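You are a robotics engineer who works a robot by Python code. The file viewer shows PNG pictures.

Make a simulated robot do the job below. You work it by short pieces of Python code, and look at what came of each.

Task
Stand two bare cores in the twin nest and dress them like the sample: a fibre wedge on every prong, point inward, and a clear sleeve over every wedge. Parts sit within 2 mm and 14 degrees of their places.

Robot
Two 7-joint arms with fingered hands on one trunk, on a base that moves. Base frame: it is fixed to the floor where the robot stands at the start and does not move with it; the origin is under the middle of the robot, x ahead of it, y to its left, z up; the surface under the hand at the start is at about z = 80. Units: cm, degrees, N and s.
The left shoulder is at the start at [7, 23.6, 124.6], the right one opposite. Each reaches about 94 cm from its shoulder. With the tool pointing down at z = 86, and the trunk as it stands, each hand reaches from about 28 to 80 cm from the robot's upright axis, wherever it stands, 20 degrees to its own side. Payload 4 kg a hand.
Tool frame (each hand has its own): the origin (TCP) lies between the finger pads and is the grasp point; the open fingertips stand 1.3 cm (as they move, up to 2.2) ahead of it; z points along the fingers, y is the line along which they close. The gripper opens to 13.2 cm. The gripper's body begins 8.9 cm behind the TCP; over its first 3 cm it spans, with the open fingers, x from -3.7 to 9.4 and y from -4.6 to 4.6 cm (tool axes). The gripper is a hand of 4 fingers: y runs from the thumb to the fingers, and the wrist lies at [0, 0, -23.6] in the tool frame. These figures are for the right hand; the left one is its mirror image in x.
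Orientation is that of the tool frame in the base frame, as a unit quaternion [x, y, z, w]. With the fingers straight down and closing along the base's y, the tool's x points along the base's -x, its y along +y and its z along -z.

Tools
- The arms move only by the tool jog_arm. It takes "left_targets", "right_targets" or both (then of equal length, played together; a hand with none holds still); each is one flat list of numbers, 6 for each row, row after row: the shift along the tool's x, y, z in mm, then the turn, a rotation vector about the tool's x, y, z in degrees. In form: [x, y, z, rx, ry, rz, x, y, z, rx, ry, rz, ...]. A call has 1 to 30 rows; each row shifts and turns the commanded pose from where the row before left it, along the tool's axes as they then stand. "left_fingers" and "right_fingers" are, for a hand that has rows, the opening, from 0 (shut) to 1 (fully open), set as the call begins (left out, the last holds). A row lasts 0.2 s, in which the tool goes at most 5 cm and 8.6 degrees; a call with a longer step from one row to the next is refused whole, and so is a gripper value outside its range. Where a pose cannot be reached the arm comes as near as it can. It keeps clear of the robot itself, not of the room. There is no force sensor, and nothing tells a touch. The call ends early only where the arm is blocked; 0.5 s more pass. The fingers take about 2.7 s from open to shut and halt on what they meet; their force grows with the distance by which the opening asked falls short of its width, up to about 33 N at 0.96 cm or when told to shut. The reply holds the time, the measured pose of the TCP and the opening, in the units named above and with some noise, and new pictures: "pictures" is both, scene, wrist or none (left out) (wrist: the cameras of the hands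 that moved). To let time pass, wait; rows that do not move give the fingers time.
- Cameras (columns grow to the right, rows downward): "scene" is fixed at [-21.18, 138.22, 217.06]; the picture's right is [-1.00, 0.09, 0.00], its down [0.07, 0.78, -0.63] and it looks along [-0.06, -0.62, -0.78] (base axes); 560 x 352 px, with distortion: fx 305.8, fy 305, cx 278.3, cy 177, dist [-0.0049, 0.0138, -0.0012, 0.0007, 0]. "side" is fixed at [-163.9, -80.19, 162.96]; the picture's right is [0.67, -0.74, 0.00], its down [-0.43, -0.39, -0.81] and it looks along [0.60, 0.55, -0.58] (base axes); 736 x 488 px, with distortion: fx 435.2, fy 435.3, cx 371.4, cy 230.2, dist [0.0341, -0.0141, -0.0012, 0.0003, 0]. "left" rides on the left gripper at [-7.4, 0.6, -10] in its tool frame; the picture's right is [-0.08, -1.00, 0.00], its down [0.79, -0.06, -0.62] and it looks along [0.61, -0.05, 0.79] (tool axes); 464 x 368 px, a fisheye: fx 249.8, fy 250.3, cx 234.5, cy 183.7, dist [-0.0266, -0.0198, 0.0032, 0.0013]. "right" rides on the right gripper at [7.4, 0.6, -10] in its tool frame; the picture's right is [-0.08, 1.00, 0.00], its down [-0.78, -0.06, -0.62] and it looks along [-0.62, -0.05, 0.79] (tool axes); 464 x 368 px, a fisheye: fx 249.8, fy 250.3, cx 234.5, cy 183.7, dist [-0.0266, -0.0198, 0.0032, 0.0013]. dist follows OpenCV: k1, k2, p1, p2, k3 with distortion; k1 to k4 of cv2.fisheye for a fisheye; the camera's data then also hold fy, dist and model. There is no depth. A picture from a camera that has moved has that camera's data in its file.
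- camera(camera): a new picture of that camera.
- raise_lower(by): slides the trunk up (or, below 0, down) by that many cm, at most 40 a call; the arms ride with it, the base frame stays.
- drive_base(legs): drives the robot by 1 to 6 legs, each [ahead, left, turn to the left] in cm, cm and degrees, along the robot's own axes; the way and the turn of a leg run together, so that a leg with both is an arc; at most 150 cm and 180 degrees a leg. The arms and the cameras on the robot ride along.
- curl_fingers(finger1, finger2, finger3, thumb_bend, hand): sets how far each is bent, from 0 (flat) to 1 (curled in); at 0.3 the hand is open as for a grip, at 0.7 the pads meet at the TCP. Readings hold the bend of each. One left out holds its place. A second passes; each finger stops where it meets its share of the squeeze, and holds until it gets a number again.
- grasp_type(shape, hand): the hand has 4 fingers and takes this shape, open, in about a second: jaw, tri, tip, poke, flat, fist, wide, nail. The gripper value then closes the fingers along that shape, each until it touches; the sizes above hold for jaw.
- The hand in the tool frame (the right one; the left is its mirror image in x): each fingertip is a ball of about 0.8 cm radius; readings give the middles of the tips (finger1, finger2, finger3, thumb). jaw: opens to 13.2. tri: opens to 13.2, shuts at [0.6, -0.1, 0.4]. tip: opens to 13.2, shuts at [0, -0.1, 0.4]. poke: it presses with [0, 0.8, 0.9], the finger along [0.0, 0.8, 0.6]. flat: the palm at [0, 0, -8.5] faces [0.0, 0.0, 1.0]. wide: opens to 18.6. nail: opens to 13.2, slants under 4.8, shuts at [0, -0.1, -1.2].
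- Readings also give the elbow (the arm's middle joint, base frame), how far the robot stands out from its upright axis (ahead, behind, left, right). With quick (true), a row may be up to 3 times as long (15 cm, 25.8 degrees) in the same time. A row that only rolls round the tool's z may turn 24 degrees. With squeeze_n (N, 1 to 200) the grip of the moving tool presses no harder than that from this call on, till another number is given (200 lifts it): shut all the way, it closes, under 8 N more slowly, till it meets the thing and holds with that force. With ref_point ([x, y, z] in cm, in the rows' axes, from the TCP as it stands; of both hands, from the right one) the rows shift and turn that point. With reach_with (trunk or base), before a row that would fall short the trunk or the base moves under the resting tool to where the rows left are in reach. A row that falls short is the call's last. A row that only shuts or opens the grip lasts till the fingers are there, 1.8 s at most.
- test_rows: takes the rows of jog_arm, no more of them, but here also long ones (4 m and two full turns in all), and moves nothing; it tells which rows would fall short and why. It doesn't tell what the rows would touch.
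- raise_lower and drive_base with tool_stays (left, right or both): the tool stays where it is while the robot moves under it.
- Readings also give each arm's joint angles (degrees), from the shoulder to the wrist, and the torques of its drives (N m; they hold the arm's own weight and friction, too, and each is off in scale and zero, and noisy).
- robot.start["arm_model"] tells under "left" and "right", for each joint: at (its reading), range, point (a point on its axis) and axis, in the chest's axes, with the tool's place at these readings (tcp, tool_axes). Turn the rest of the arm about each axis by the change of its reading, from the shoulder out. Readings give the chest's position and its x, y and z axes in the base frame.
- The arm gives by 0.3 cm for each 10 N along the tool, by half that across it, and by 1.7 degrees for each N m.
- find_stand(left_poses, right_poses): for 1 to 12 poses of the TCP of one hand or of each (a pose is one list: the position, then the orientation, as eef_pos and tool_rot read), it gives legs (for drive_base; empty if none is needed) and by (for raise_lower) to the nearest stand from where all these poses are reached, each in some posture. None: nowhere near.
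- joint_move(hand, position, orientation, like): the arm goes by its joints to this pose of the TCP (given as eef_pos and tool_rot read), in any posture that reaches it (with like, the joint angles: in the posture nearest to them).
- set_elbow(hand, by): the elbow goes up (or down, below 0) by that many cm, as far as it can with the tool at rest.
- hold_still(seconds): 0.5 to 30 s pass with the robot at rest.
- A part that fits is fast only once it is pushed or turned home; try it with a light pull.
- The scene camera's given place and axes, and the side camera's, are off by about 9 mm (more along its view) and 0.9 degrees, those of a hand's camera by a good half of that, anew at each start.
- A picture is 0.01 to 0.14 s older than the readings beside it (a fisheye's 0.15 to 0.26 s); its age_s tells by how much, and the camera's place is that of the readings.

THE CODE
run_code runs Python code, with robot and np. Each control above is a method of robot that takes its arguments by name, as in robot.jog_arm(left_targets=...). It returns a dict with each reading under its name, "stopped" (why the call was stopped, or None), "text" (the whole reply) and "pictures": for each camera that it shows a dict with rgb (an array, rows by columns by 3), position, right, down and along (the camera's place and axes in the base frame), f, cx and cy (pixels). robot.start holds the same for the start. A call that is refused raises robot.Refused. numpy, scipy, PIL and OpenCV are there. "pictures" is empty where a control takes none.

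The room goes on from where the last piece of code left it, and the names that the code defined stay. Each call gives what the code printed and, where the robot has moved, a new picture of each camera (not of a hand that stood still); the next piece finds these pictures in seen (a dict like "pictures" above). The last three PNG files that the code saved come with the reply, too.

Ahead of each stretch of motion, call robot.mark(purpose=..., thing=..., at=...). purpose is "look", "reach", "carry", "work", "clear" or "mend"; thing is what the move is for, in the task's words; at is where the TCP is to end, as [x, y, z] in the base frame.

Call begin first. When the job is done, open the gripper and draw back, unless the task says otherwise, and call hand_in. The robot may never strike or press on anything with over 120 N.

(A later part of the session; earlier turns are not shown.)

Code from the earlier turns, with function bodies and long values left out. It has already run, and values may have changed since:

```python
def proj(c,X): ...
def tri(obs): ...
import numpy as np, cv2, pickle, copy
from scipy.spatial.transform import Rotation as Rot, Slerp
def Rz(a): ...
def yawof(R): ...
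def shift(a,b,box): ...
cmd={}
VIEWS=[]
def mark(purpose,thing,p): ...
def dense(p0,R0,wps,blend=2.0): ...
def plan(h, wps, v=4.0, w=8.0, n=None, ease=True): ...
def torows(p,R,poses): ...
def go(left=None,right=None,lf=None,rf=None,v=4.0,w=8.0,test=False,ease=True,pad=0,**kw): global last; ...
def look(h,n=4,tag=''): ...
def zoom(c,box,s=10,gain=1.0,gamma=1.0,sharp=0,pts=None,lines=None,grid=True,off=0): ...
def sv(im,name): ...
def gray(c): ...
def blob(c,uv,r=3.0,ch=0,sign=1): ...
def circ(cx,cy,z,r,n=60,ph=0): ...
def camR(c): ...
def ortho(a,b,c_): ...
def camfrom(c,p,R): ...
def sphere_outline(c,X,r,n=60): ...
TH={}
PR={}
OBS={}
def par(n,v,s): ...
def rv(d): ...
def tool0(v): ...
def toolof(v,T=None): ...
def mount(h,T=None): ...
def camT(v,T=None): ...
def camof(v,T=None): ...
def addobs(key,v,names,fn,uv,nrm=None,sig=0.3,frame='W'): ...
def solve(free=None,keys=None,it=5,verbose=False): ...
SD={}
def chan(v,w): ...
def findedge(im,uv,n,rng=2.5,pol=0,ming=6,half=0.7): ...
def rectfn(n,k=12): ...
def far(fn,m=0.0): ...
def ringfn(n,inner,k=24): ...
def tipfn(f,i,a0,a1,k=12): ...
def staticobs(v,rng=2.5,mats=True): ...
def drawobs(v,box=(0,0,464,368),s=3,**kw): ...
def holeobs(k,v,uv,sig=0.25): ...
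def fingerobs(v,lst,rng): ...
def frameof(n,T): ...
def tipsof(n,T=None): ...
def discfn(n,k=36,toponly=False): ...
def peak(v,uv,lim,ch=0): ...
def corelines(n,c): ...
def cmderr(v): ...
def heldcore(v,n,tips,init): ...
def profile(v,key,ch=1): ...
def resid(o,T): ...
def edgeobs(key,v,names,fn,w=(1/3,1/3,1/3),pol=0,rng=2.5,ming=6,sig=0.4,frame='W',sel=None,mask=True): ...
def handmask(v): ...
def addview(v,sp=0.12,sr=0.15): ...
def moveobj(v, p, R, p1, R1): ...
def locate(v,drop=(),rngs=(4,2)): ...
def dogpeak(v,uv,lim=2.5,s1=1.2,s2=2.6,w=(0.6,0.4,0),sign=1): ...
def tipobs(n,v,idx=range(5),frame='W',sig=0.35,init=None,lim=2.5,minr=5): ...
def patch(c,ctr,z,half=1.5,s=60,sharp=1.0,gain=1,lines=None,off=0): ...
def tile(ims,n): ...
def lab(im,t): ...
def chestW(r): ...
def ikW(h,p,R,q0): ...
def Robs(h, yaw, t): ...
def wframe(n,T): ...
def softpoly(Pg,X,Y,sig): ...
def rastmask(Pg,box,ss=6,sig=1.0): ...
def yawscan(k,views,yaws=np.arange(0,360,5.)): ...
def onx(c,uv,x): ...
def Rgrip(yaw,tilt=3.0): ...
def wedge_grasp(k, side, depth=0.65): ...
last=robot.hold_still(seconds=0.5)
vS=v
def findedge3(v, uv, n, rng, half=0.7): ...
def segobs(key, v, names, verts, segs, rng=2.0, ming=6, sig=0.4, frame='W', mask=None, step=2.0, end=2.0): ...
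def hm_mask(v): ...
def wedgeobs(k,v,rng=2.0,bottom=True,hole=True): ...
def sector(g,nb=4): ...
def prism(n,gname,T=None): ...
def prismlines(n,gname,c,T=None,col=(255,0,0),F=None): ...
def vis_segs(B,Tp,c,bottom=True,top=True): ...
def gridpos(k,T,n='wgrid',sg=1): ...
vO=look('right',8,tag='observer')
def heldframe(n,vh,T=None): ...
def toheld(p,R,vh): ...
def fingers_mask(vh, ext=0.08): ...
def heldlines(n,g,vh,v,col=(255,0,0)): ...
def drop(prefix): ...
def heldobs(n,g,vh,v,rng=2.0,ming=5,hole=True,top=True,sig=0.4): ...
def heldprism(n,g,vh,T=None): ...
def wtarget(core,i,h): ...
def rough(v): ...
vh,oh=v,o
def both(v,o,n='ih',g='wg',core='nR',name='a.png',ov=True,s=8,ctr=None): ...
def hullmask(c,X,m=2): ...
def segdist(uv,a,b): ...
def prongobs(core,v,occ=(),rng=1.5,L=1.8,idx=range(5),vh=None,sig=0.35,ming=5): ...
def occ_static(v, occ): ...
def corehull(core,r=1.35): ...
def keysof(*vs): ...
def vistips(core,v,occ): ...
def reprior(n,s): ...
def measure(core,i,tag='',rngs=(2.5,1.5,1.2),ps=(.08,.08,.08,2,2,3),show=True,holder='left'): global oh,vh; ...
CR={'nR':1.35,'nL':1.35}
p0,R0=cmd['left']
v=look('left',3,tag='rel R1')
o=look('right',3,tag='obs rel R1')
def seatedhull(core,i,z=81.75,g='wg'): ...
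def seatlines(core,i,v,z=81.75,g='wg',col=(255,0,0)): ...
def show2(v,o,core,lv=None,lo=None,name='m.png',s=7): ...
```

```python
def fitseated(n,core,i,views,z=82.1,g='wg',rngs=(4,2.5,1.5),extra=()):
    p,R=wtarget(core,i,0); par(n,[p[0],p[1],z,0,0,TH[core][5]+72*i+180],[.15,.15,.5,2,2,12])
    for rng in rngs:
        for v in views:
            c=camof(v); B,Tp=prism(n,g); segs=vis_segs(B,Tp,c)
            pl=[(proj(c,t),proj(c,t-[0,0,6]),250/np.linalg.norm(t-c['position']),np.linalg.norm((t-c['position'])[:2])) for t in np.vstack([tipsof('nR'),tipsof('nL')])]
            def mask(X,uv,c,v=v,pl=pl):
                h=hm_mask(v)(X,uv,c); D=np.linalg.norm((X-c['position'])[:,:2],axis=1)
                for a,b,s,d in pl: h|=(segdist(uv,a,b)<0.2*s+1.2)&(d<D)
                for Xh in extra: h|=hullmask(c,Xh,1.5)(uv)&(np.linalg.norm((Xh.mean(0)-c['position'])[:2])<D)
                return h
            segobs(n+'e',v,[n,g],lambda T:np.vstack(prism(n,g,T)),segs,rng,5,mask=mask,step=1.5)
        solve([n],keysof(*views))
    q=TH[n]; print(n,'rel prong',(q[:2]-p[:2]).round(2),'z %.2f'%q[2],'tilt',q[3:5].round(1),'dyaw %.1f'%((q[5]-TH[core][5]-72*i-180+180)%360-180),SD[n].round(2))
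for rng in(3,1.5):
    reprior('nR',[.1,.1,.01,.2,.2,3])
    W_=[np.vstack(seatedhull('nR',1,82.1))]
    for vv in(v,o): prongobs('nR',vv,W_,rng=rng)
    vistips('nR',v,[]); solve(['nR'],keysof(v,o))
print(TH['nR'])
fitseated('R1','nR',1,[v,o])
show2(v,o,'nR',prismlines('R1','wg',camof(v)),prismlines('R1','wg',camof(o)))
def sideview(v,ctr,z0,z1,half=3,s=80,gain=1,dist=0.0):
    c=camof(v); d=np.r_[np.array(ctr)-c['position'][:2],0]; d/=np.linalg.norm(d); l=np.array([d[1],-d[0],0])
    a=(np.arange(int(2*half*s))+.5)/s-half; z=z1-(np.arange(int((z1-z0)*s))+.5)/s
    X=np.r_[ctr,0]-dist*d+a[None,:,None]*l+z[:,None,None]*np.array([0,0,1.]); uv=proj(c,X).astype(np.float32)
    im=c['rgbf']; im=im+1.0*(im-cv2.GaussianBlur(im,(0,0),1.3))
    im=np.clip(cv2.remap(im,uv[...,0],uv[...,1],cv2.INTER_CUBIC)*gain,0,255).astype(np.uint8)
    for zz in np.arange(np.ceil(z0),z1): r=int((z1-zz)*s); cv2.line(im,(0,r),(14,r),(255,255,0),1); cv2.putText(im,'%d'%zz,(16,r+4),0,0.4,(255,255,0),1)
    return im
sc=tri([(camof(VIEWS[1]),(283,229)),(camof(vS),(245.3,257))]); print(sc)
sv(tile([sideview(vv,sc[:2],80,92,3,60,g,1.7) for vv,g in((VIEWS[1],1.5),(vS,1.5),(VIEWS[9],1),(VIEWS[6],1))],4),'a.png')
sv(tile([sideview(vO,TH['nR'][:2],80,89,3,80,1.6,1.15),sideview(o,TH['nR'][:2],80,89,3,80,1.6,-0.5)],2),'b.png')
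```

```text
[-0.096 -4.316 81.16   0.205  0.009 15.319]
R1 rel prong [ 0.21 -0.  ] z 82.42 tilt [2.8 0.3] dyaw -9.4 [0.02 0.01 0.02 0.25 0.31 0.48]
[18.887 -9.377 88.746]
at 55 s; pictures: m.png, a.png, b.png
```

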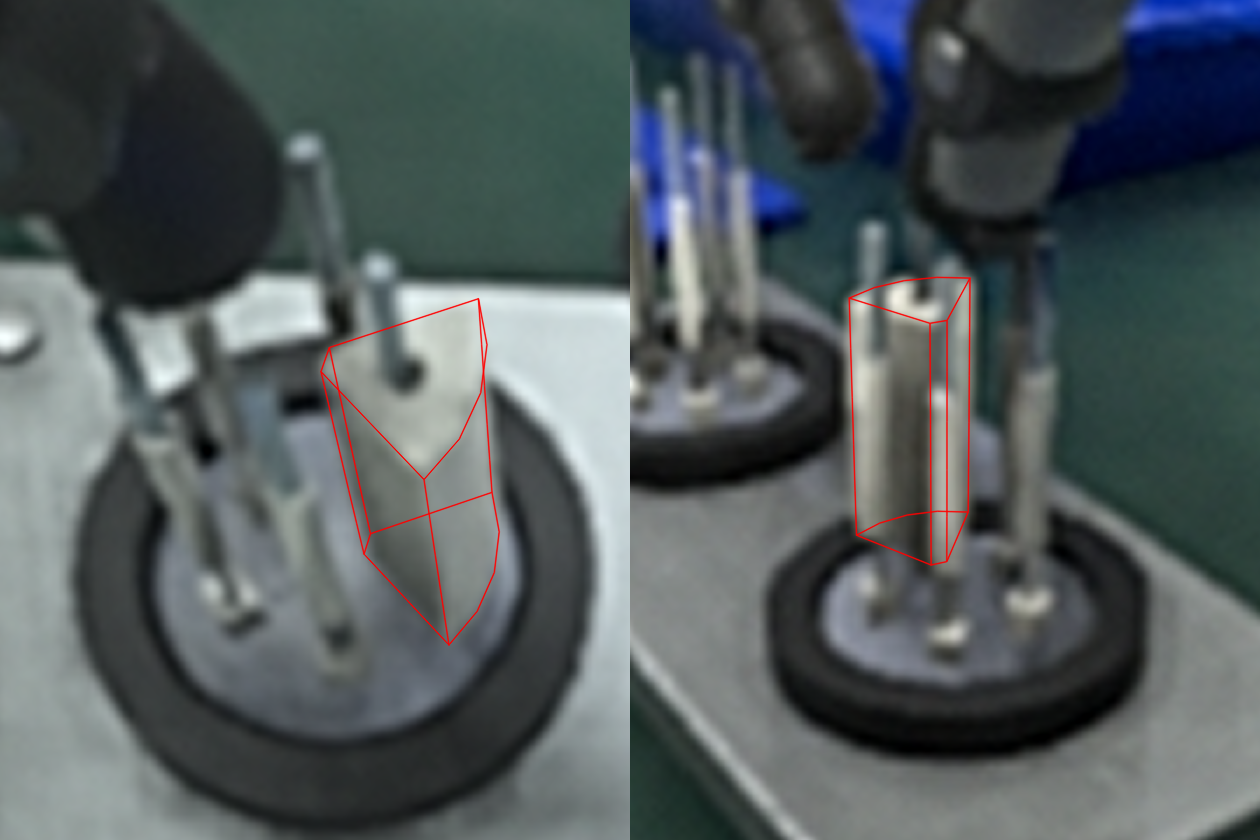

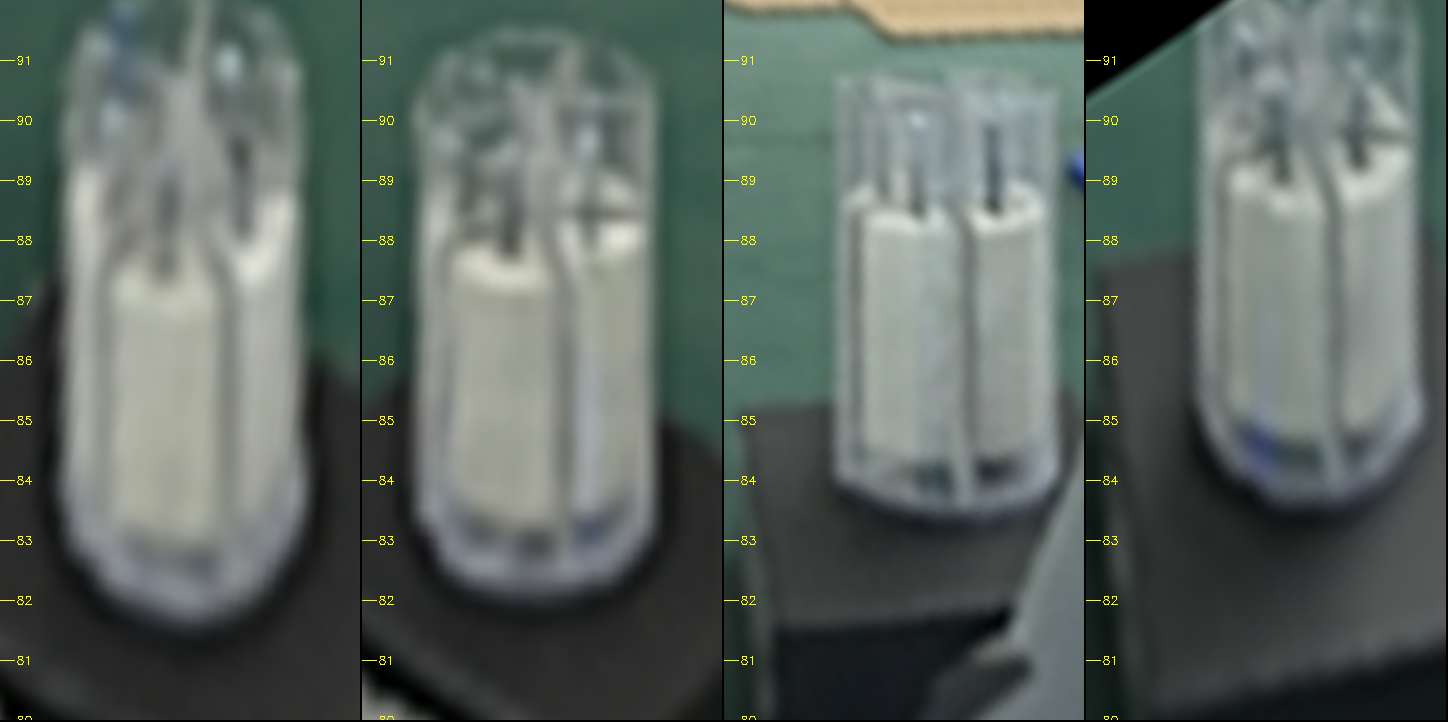

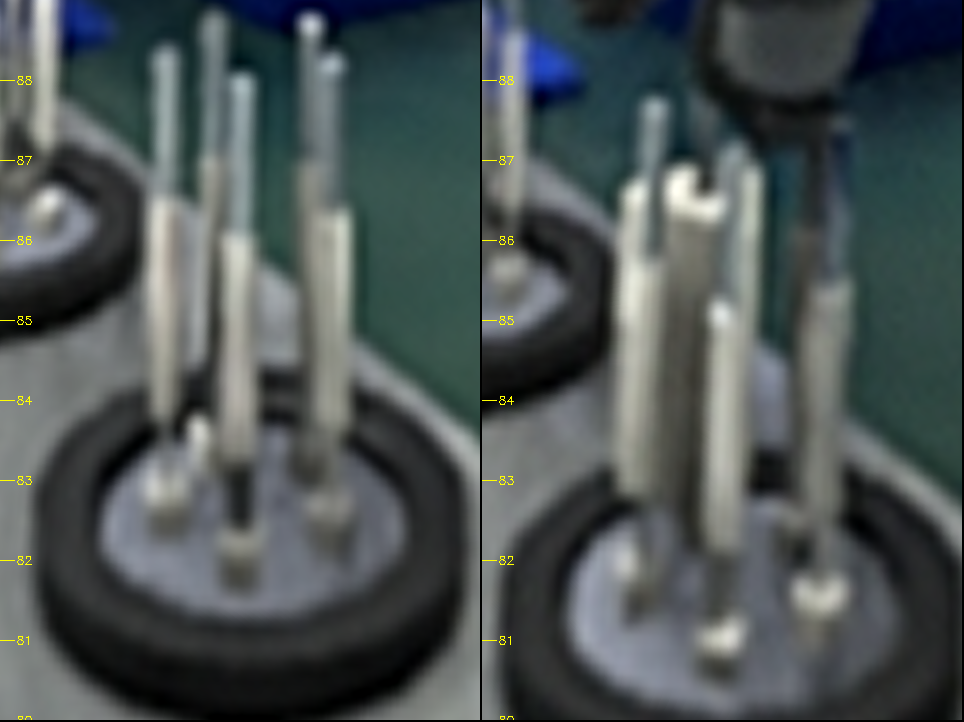

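```python
drop('R1'); [OBS.pop(k) for k in keysof(v,o)]
p0,R0=cmd['left']
mark('clear','fibre wedge',p0+[0,0,2.2])
go(left=[(p0+[0,0.15,0.5],R0,0.5),(p0+[0,0.3,2.2],R0,1.2)],ease=False,pad=2)
v=look('left',3,tag='up R1'); locate(v,['rL1','rR1']); o=look('right',3,tag='obs up R1'); locate(o,['rL1','rR1'])
TH['nR'][:]=[0.1,-4.32,81.16,0,0,13.4]
for rng in(3,2,1.5):
    reprior('nR',[.15,.15,.01,.2,.2,5])
    W_=[np.vstack(seatedhull('nR',1,82.1))]
    for vv in(v,o): prongobs('nR',vv,W_,rng=rng)
    vistips('nR',v,[]); solve(['nR'],keysof(v,o))
print(TH['nR'])
fitseated('R1','nR',1,[v,o])
show2(v,o,'nR',prismlines('R1','wg',camof(v))+corelines('nR',camof(v))[2:],prismlines('R1','wg',camof(o))+corelines('nR',camof(o))[2:])
sv(tile([sideview(vv,[0.1,-4.32],80,89,3,80,1.6,0) for vv in(vO,o)],2),'b.png')
```

```text
left t 56.6 at [ 0.21 -2.89 91.49] yaw -2.4 err [-0.19  0.    0.03] [ 0.26  0.2  -0.13] grip 2.45 q [104.5, 5.5, -110.6, 99.4, -69.9, 11.2, -89.0]
[ 0.111 -4.362 81.164 -0.293 -0.137 12.228]
R1 rel prong [-0.02  0.04] z 82.16 tilt [ 0.1 -0.1] dyaw -5.2 [0.03 0.01 0.02 0.25 0.4  0.55]
at 57 s; pictures: scene, left, side, m.png, b.png
```

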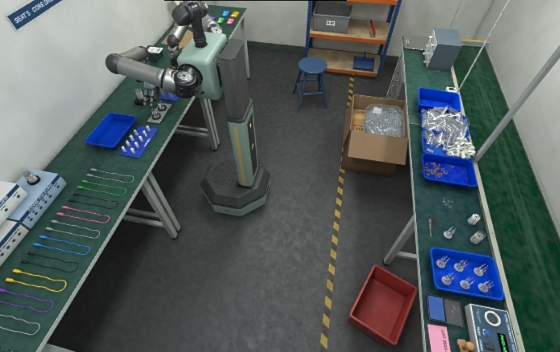

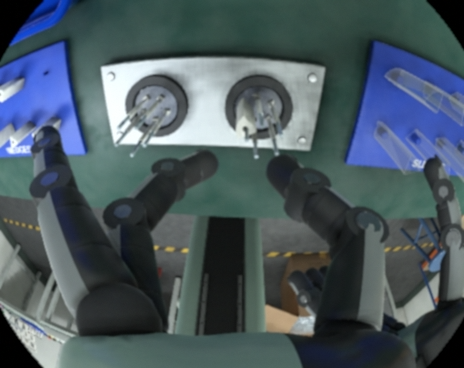

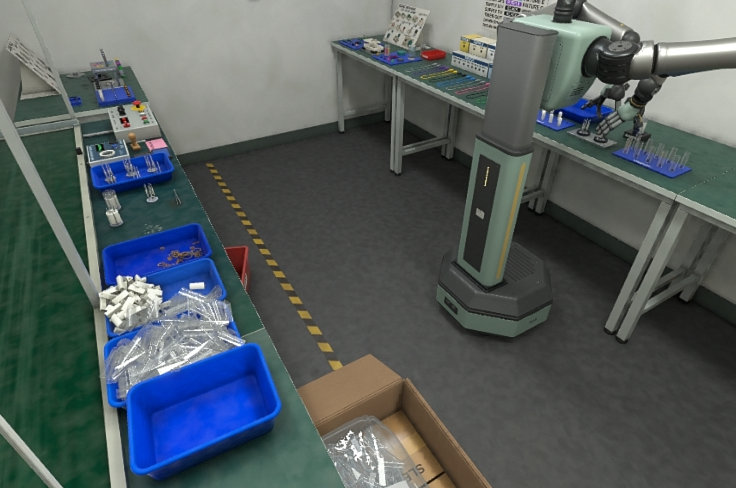

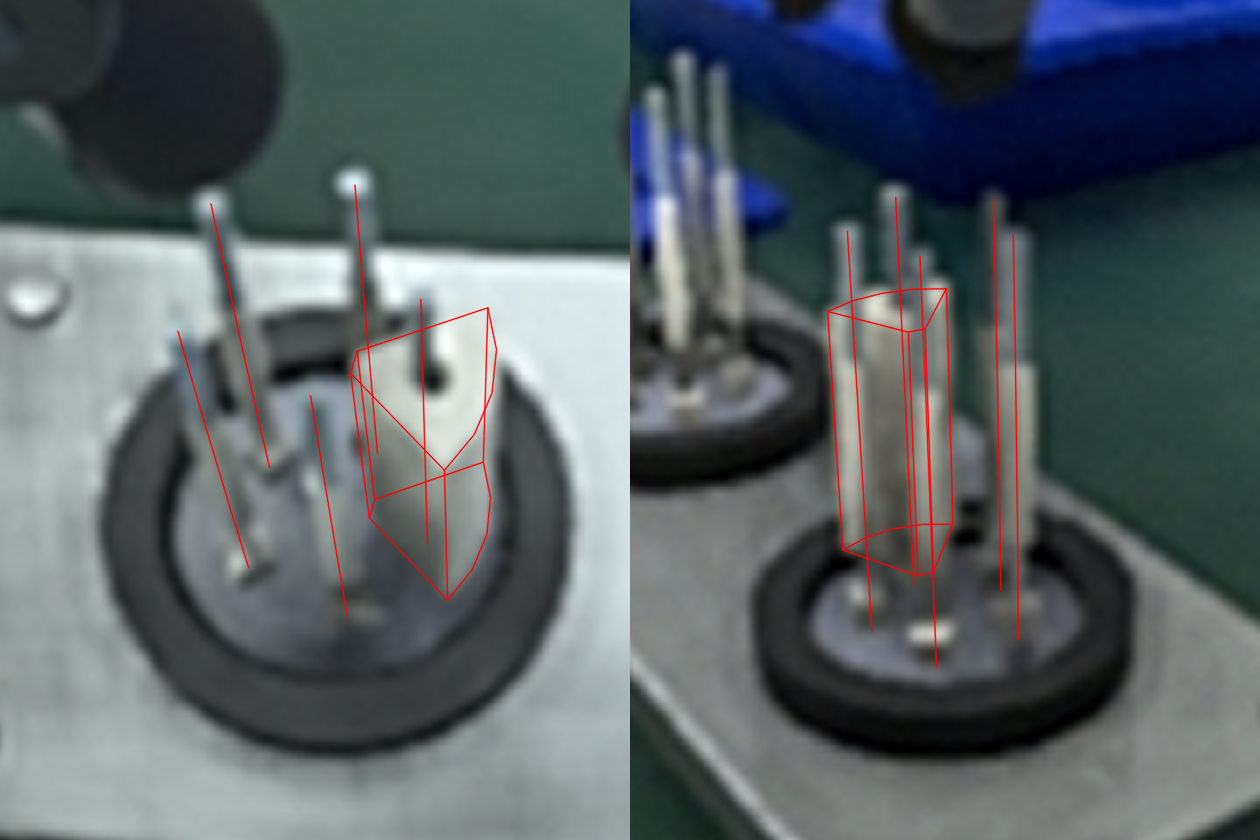

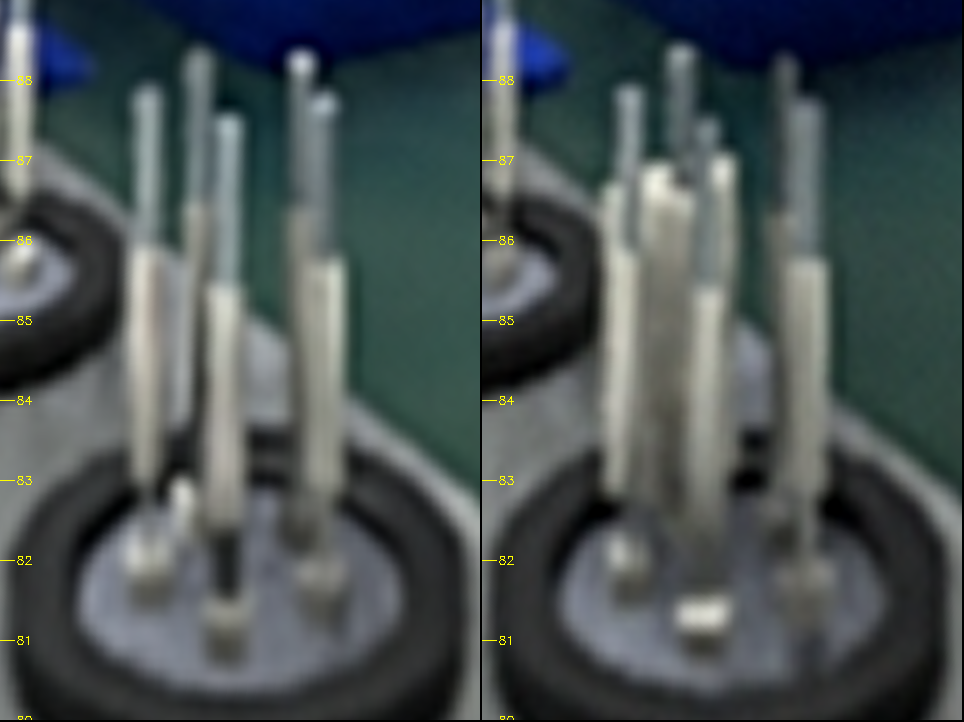

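```python
drop('R1'); [OBS.pop(k) for k in keysof(v,o)]; TH['nR'][3:5]=0
lib10=r'''
LEFT=[0,1,2,3,4,6,7,8,9]; DONE={'nR':[1],'nL':[]}
def wedge_grasp(k,side,depth=0.5,tilt=4.5):
    ap=TH[k][2]; psi=ap+90 if side=='T' else ap-90; psi=(psi+80)%360-80
    g=TH['wg']; mid=(g[0]-g[3])/2; R=Rgrip(psi,tilt)
    c=np.r_[TH[k][:2]+mid*Rz(ap)[:2,0],TH['wz'][0]-depth]
    return c-R@[0,-0.16,0.38],R,psi
def freeclear(k,gp,gR):
    out=[]
    for sx in(-2.3,2.3):
        for y,z in((10.1,-1.0),(9.0,-0.2)):
            f=gp+gR@[sx,y,z]
            for j in LEFT:
                if 'w%d'%j!=k:
                    d=max(np.linalg.norm(f[:2]-TH['w%d'%j][:2])-1.0,0); out.append((round(np.hypot(d,max(f[2]-TH['wz'][0],0))-0.8,2),'w%d'%j))
            if 11<f[1]<43.5: out.append((round(np.hypot(max(abs(f[0]-10)-0.8,0),f[2]-84.45)-0.8,2),'tray'))
    return min(out) if out else None
def matlook(tag,k=None,rngs=(4,2,1.5),free=True):
    v=look('left',3,tag=tag); addview(v); vn='v%d'%v['id']
    p0_,R0_=tool0(v); TH[vn][:3]=0.5*(v['cmd'][0]+E0['left']-p0_)
    for rng in rngs:
        staticobs(v,rng); [OBS.pop((v['id'],x),None) for x in('rL1','rR1')]
        occ_static(v,[corehull(n,CR[n]) for n in CR]+[np.vstack(prism('w%d'%j,'wg')) for j in LEFT])
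        js=[j for j in LEFT if 'w%d'%j!=k or free]
        for j in js:
            if j!=9 or W9OK: wedgeobs('w%d'%j,v,min(rng,2.5))
        solve([vn]+(['w%d'%j for j in js] if rng<3 else []),None if rng<3 else keysof(v),it=3)
    return v
W9OK=False
E0={'left':np.array([-0.22,0.16,-0.08])}
def to_wedge(k,side,rise=0.0):
    gp,gR,psi=wedge_grasp(k,side); p0,R0=cmd['left']; e=E0['left']
    print(k,'psi %.0f'%psi,'spare finger clearance',freeclear(k,gp,gR))
    mark('reach','fibre wedge',gp); hv=gp-e+[0,0,2.8]
    d=hv[:2]-p0[:2]; D=np.linalg.norm(d); u=d/D
    S_=Slerp([0,1],Rot.from_matrix([R0,gR])); Ri=lambda t:S_(t).as_matrix()
    zt=max(p0[2]+rise,91.2)
    wps=([(np.r_[p0[:2],p0[2]+0.6*(zt-p0[2])],R0,1.5)] if zt-p0[2]>0.5 else [])+[(np.r_[p0[:2]+2.5*u,zt],Ri(2.5/D*0.5),3),(np.r_[hv[:2]-3*u,91.0],Ri(0.92),4.5),(hv,gR,2.5)]
    go(left=wps,lf=0.2,pad=2)
    v=matlook('pre '+k); return v
def grab_wedge(k,side,v):
    gp,gR,psi=wedge_grasp(k,side); e,er=cmderr(v)
    print('psi %.1f'%psi,'e',e,er)
    gRc=rv(-er)@gR
    go(left=[(gp-e+[0,0,1.4],gRc,1.4),(gp-e,gRc,0.9)],ease=False)
    go(left=[cmd['left']],lf=0.05,squeeze_n=6,pad=1)
    w=last['left_grip_width']; print('tips',last['left_fingertips'])
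    v=matlook('grip '+k,k,free=False)
    p,R=wframe(k,TH); q=toheld(p,R,v); print('expected in hand',q)
    par('ih',q,[.15,.2,.06,4,4,6]); par('sq',[0.87],0.04)
    for rng in(3,2,1.5): heldobs('ih','wg',v,v,rng); solve(['ih','sq'],keysof(v),it=3)
    print('ih',TH['ih'],TH['sq']); sv(drawobs(v,(195,105,290,205),7,sharp=1),'g.png'); drop('ih')
    LEFT.remove(int(k[1])); assert 0.8<w<1.5
    return v
def carry_wedge(v,core,i,h=0.55):
    p0,R0=cmd['left']; p,R=heldframe('ih',v); tp,tR=moveobj(v,p,R,*wtarget(core,i,h)); tp=tp+cmderr(v)[0]-EN
    S_=Slerp([0,1],Rot.from_matrix([R0,tR])); Ri=lambda t:S_(t).as_matrix()
    d=tp[:2]-p0[:2]; D=np.linalg.norm(d); u=d/D
    mark('carry','fibre wedge',tp-[0,0,2.9])
    go(left=[(p0+[0,0,2.2],R0,1.1),(p0+[0,0,4.8],R0,2.6),(np.r_[p0[:2]+4*u,92.8],Ri(0.15),4),(np.r_[tp[:2]-1.5*u,tp[2]+0.9],Ri(0.97),4.5),(tp,tR,1.3)],pad=2)
    print('yaw',yawof(tR))
EN=np.array([-0.26,0.12,-0.15])
'''
exec(lib10)
v=to_wedge('w6','T'); print(TH['w6'],cmderr(v))
sv(drawobs(v,(0,60,330,240),4,sharp=1),'a.png')
```

```text
w6 psi 18 spare finger clearance (np.float64(-0.0), 'w8')
left t 59.5 at [ 4.98 22.57 87.44] yaw 17.9 err [-0.15  0.02  0.01] [ 0.02  0.23 -0.16] grip 2.52 q [104.5, 36.3, -121.8, 103.2, -69.6, 5.8, -97.2]
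[  4.939  22.631 288.183] (array([-0.236,  0.197,  0.035]), array([ 0.064,  0.272, -0.107]))
at 60 s; pictures: scene, left, side, a.png
```

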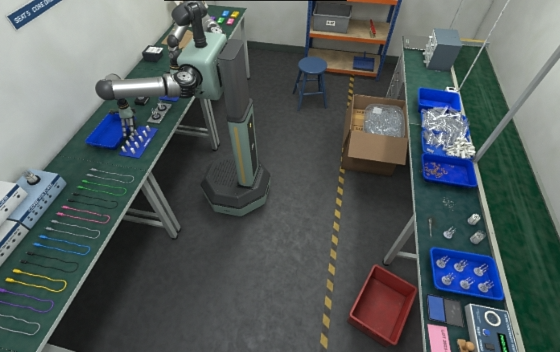

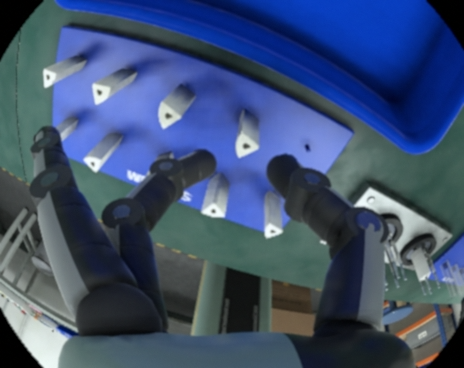

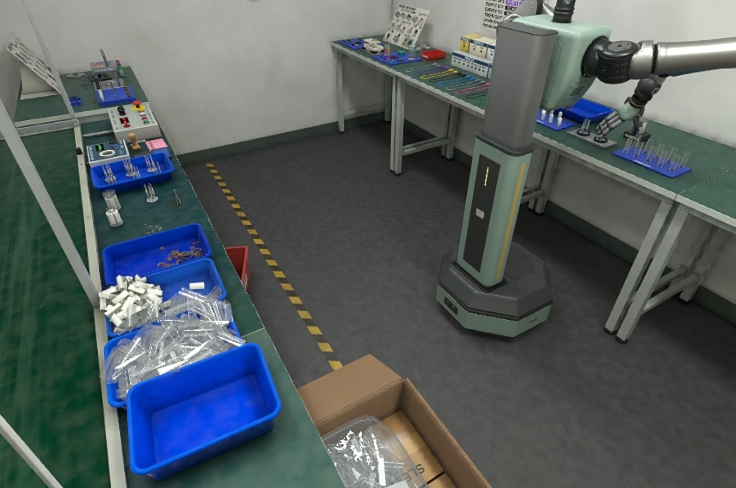

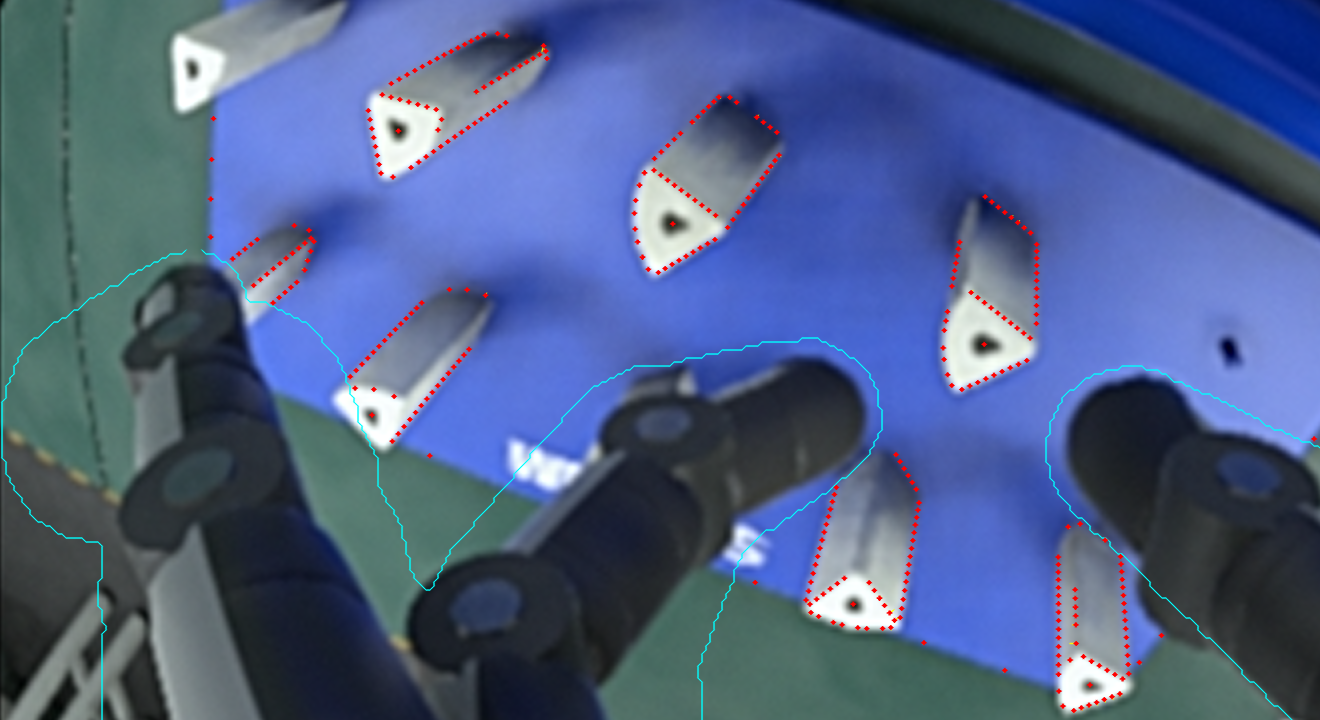

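```python
for k in('w9','w8','w4','w3'):
    ys,E=yawscan(k,[v]); lm=[i for i in range(len(E)) if E[i]<E[i-1] and E[i]<=E[(i+1)%len(E)]]; lm.sort(key=lambda i:E[i]); print(k,TH[k][2].round(),[(ys[i],round(E[i]-E.min(),2)) for i in lm[:3]])
    if k=='w9': TH[k][2]=ys[lm[0]]; PR[k][0][2]=ys[lm[0]]
W9OK=True
for rng in(2.5,1.5): wedgeobs('w9',v,rng); solve(['w9'])
print(TH['w9'])
sv(tile([patch(camof(v),TH[k],TH['wz'][0],1.3,120,sharp=1.5,lines=[np.vstack([prism(k,'wg')[1],prism(k,'wg')[1][:1]])]) for k in('w9','w8','w3','w1')],4),'a.png')
wedge_grasp.__defaults__=(0.5,5.5)
vg=grab_wedge('w6','T',v)
carry_wedge(vg,'nL',1)
off,rot=measure('nL',1,'hover L1',rngs=(4,2.5,1.5,1.2),ps=(.15,.15,.1,4,4,5))
```

```text
w9 155.0 [(np.float64(50.0), np.float64(0.0)), (np.float64(180.0), np.float64(0.11)), (np.float64(280.0), np.float64(0.22))]
w8 57.0 [(np.float64(60.0), np.float64(0.0)), (np.float64(190.0), np.float64(0.14)), (np.float64(295.0), np.float64(0.3))]
w4 198.0 []
w3 199.0 [(np.float64(200.0), np.float64(0.0)), (np.float64(65.0), np.float64(0.05)), (np.float64(180.0), np.float64(0.07))]
[ 4.974 37.635 48.012]
psi 18.2 e [-0.236  0.197  0.035] [ 0.064  0.272 -0.107]
left t 60.5 at [ 5.07 22.76 84.52] yaw 18.3 err [-0.08  0.25 -0.  ] [0.04 0.34 0.03] grip 2.52 q [101.6, 34.4, -123.9, 100.7, -66.9, 3.6, -97.1]
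left t 62.0 at [ 5.05 22.75 84.55] yaw 18.3 err [-0.1   0.24  0.03] [-0.07  0.3   0.03] grip 0.96 q [101.6, 34.5, -123.9, 100.8, -66.9, 3.6, -97.1]
tips [[-2.29, 9.21, -0.41], [0.06, 1.0, 0.55], [2.26, 9.06, -0.28], [0.0, -1.36, 0.28]]
expected in hand [ -0.133  -0.443  -3.825  -5.421   0.15  -90.076]
ih [ -0.13   -0.386  -3.773  -4.776  -0.925 -88.148] [0.843]
left t 65.4 at [-0.02  6.04 92.32] yaw 14.4 err [-0.17  0.22 -0.05] [-0.13 -0.07  0.02] grip 0.97 q [108.5, 15.7, -114.9, 107.7, -70.3, 12.9, -75.7]
yaw 14.358718143727748
hover L1 offset [ 0.07  -0.01   0.671] rot [-1.  1. -1.] | ih [ -0.13   -0.368  -3.685  -5.295   0.461 -89.273] sq [0.853] core [ 0.036  4.667 81.16   0.077  0.005 34.275] rms [0.43 0.5 ] cmderr [-0.208  0.053 -0.117]
at 65 s; pictures: scene, left, side, a.png, g.png, m.png
```

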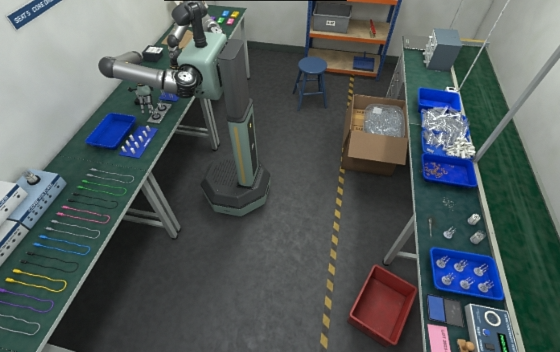

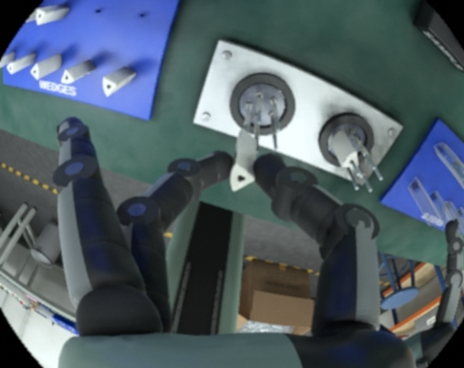

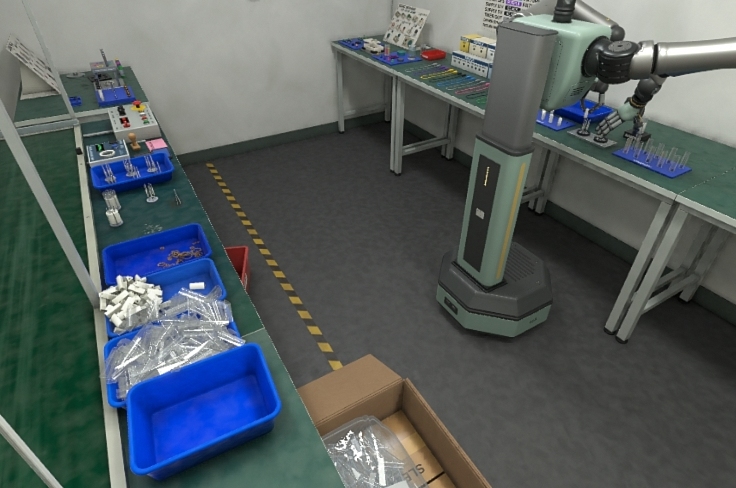

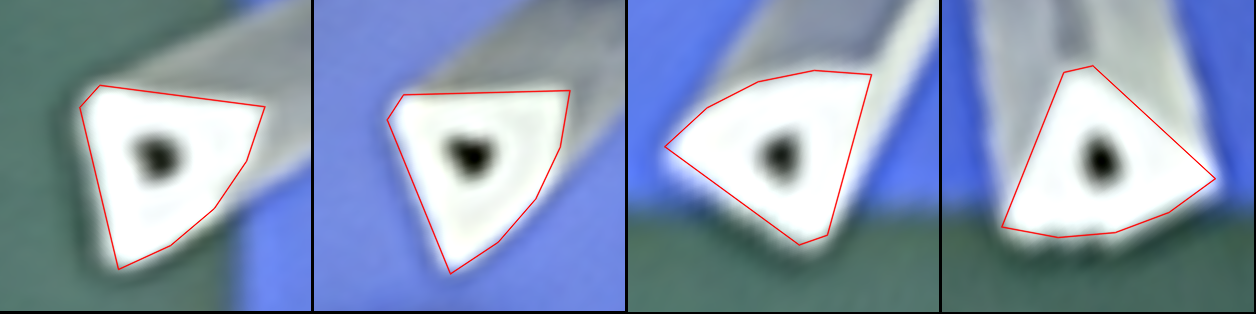

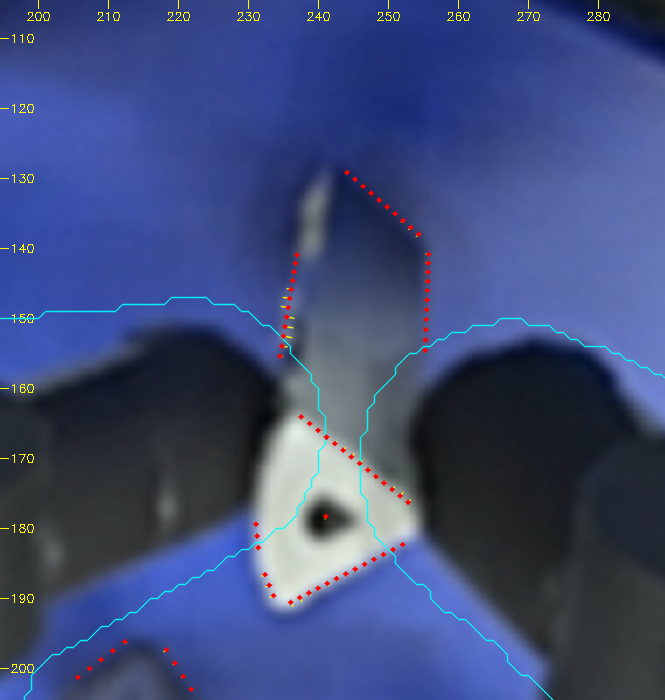

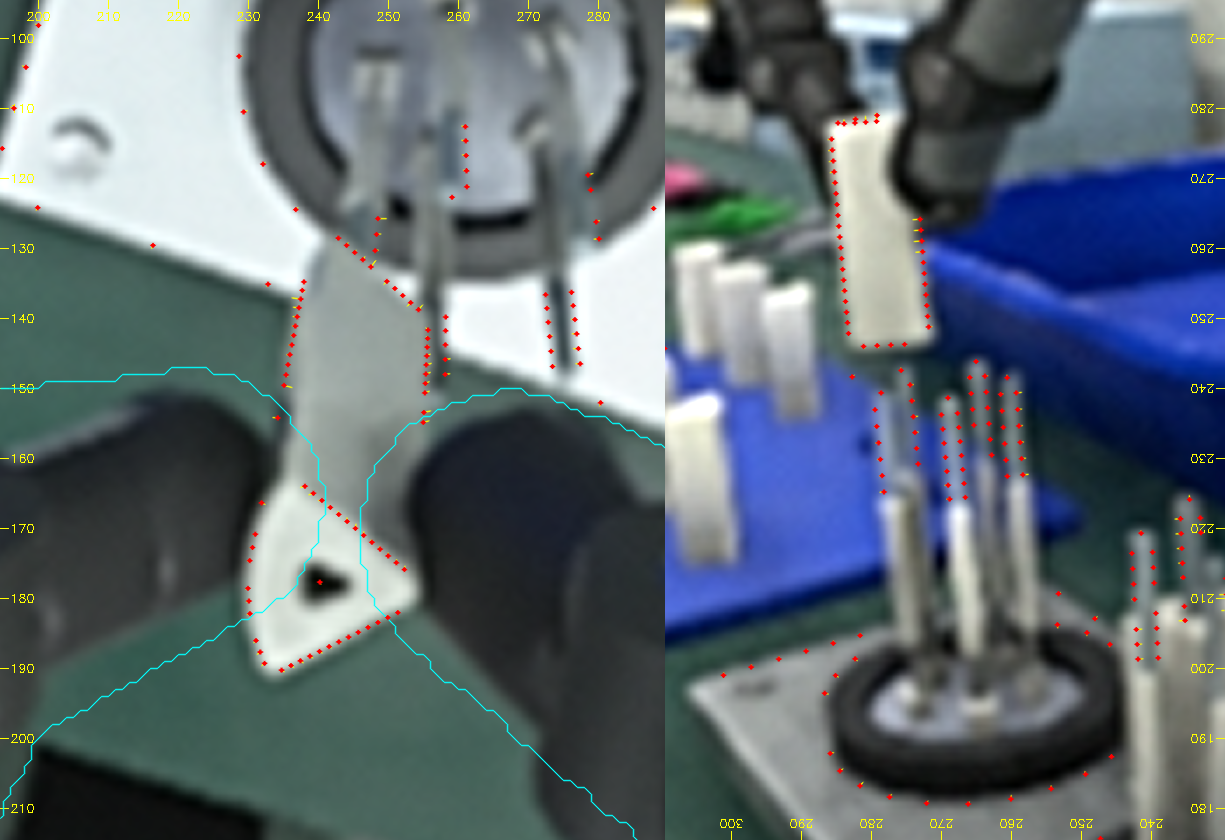

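```python
def thread(core,i,to=-0.5,first=0.25):
    p,R=heldframe('ih',vh); a,Ra=moveobj(vh,p,R,*wtarget(core,i,first)); b,_=moveobj(vh,p,R,*wtarget(core,i,to))
    go(left=[(a,Ra,0.3),(b,Ra,0.38)],ease=False,pad=2)
z0=TH['ih'].copy()
thread('nL',1)
off,rot=measure('nL',1,'in L1',rngs=(3,2,1.5),ps=(.1,.1,.2,3,3,4)); print('in-hand change',TH['ih']-z0)
```

```text
left t 66.7 at [-0.17  5.94 91.09] yaw 15.4 err [-0.19  0.17 -0.12] [ 0.09  0.08 -0.14] grip 0.97 q [107.3, 14.4, -115.7, 107.4, -70.4, 10.8, -73.8]
in L1 offset [-0.04   0.077 -0.51 ] rot [-0.4  0.1 -0.1] | ih [ -0.145  -0.409  -3.675  -5.831   0.756 -88.99 ] sq [0.878] core [ 0.041  4.691 81.157  0.045  0.032 34.487] rms [0.47 0.56] cmderr [-0.241  0.183 -0.137]
in-hand change [-0.015 -0.04   0.01  -0.536  0.295  0.283]
at 67 s; pictures: scene, left, side, m.png
```

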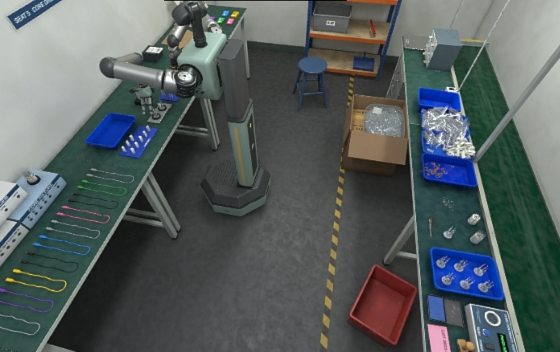

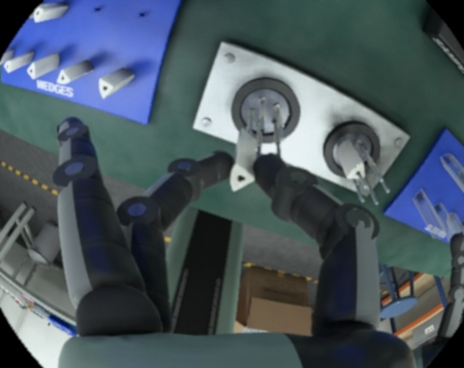

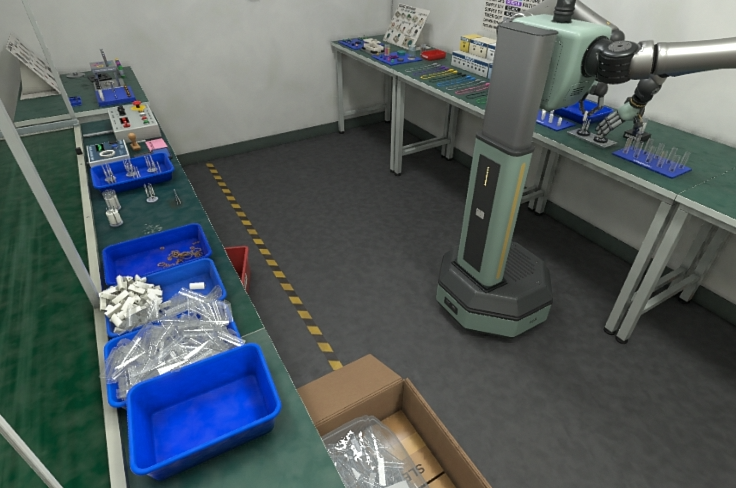

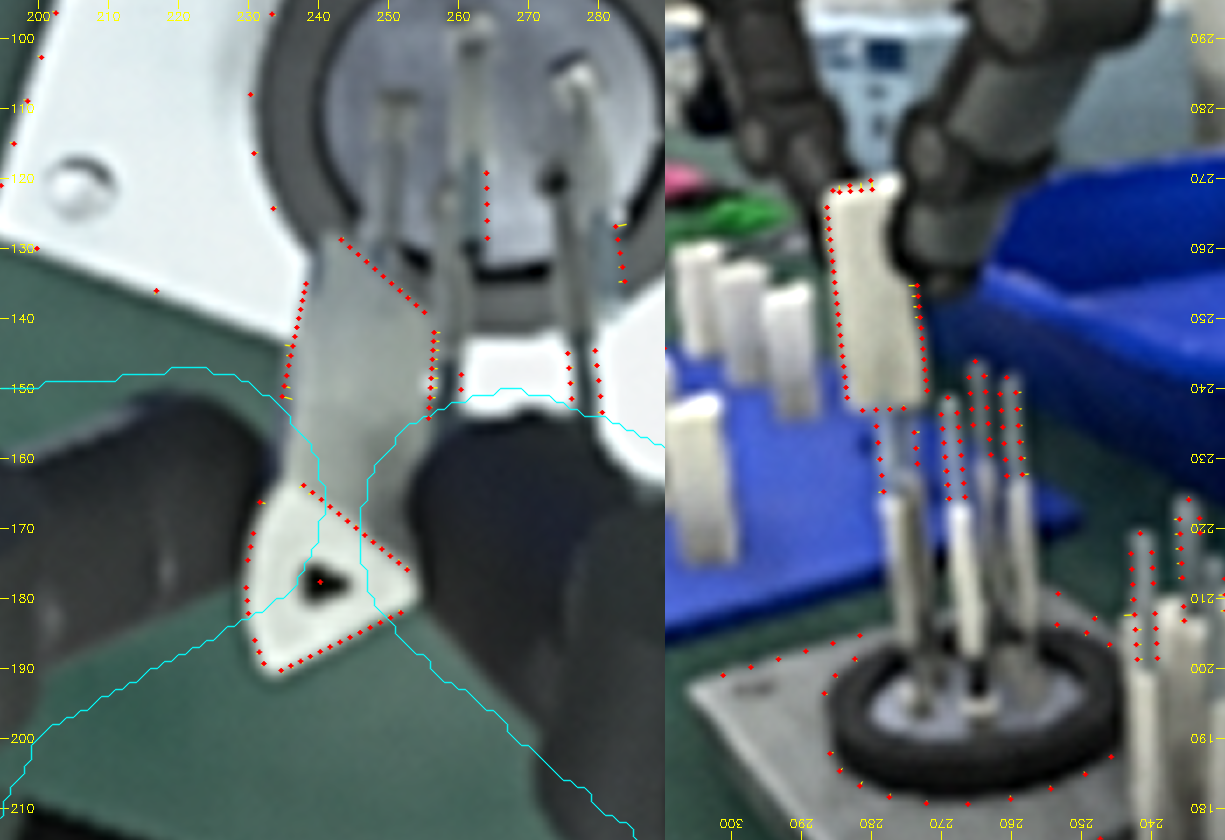

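```python
ims=[]
for tg in('up R1','in1 R1','in L1'):
    a=[x for x in VIEWS if x['tag']==tg][0]; b=[x for x in VIEWS if x['tag']=='obs '+tg][0]
    pt,Rt=toolof(a); ft=np.array(a['read']['left_fingertips']); c=camof(b); u=proj(c,pt).round().astype(int)
    ims.append(zoom(b,(u[0]-30,u[1]-30,u[0]+26,u[1]+30),9,sharp=1,gain=2.2,gamma=0.8,grid=False,lines=[sphere_outline(c,pt+Rt@ft[1],0.79),sphere_outline(c,pt+Rt@ft[3],0.92)])[::-1,::-1])
sv(np.hstack(ims),'a.png')
```

```text
at 67 s; pictures: a.png
```

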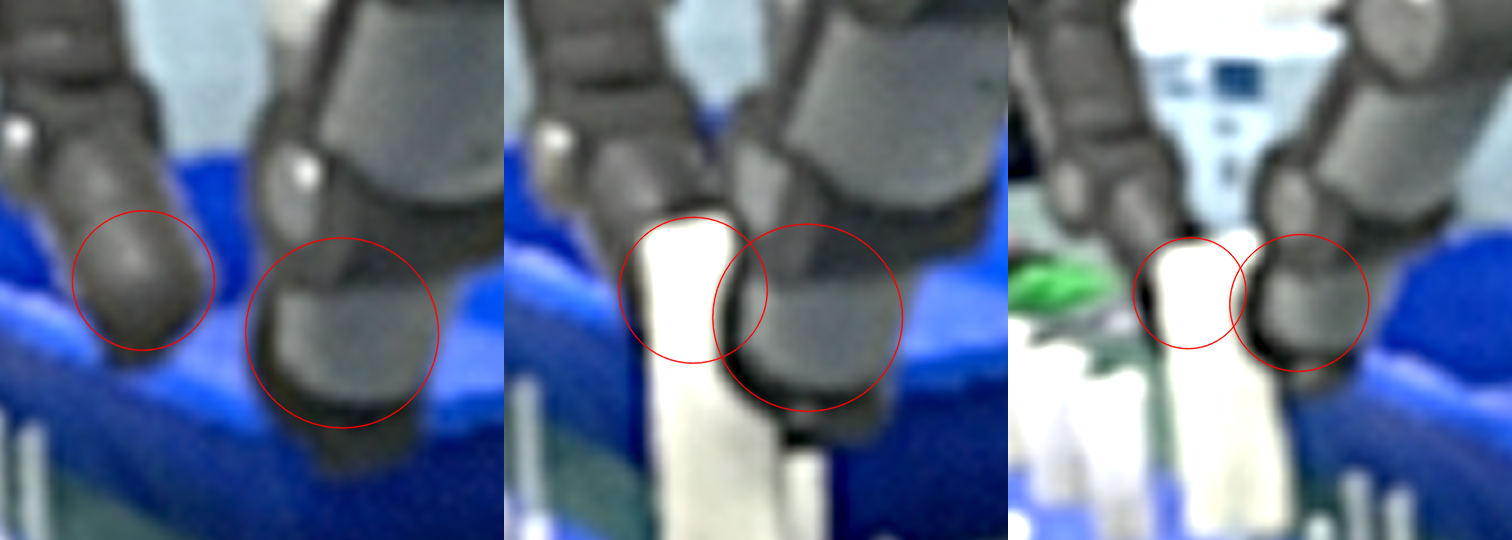

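```python
def seat(core,i,depth,opening=0.14):
    p,R=heldframe('ih',vh); a,Ra=moveobj(vh,p,R,*wtarget(core,i,-1.5)); b,_=moveobj(vh,p,R,*wtarget(core,i,depth))
    go(left=[(a,Ra,0.6),(b,Ra,0.35)],ease=False)
    mark('clear','fibre wedge',b+[0,0,1.5])
    go(left=[cmd['left']],lf=opening)
    out=Rz(TH[core][5]+72*i)[:,0]
    go(left=[(b+0.15*out+[0,0,0.6],Ra,0.6),(b+0.2*out+[0,0,1.7],Ra,1.2)],ease=False,pad=2)
def check(core,i):
    v=look('left',3,tag='up %s%d'%(core,i)); o=look('right',3,tag='obs up %s%d'%(core,i))
    if i not in DONE[core]: DONE[core].append(i)
    CR[core]=1.9
    for vv in(v,o):
        addview(vv)
        for rng in(4,2):
            staticobs(vv,rng); [OBS.pop((vv['id'],k),None) for k in('rL1','rR1')]
            occ_static(vv,[corehull(n,CR[n]) for n in CR]); solve(['v%d'%vv['id']],keysof(vv))
    TH[core][3:5]=0
    for rng in(2.5,1.5):
        reprior(core,[.08,.08,.01,.15,.15,2])
        for vv in(v,o): prongobs(core,vv,rng=rng,L=1.5)
        vistips(core,v,[]); solve([core],keysof(v,o))
    print(core,TH[core]); n=core[1]+str(i)
    fitseated(n,core,i,[v,o],z=82.15,extra=[np.vstack(seatedhull(c_,j,82.15)) for c_ in DONE for j in DONE[c_] if (c_,j)!=(core,i)])
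    show2(v,o,core,prismlines(n,'wg',camof(v)),prismlines(n,'wg',camof(o)),name='c.png')
    for k in keysof(v,o): OBS.pop(k)
    TH[core][3:5]=0
    return v,o
seat('nL',1,-2.15)
v,o=check('nL',1)
```

```text
left t 67.8 at [-0.14  5.75 89.44] yaw 15.4 err [-0.18  0.09 -0.13] [-0.26  0.22 -0.21] grip 0.97 q [105.6, 13.7, -116.4, 106.5, -69.6, 9.3, -73.8]
left t 69.4 at [-0.14  5.75 89.4 ] yaw 15.5 err [-0.18  0.09 -0.17] [-0.22  0.1  -0.11] grip 1.84 q [105.6, 13.7, -116.5, 106.6, -69.6, 9.2, -73.8]
left t 70.4 at [-0.11  5.89 91.26] yaw 15.5 err [-0.09  0.03 -0.01] [-0.37  0.18 -0.1 ] grip 1.84 q [107.4, 14.6, -115.3, 107.6, -70.7, 10.9, -73.8]
nL [ 0.049  4.597 81.156  0.053  0.04  34.43 ]
L1 rel prong [0.1 0. ] z 82.16 tilt [-0.1 -0. ] dyaw -0.5 [0.02 0.02 0.03 0.4  0.32 1.06]
at 70 s; pictures: scene, left, side, c.png
```

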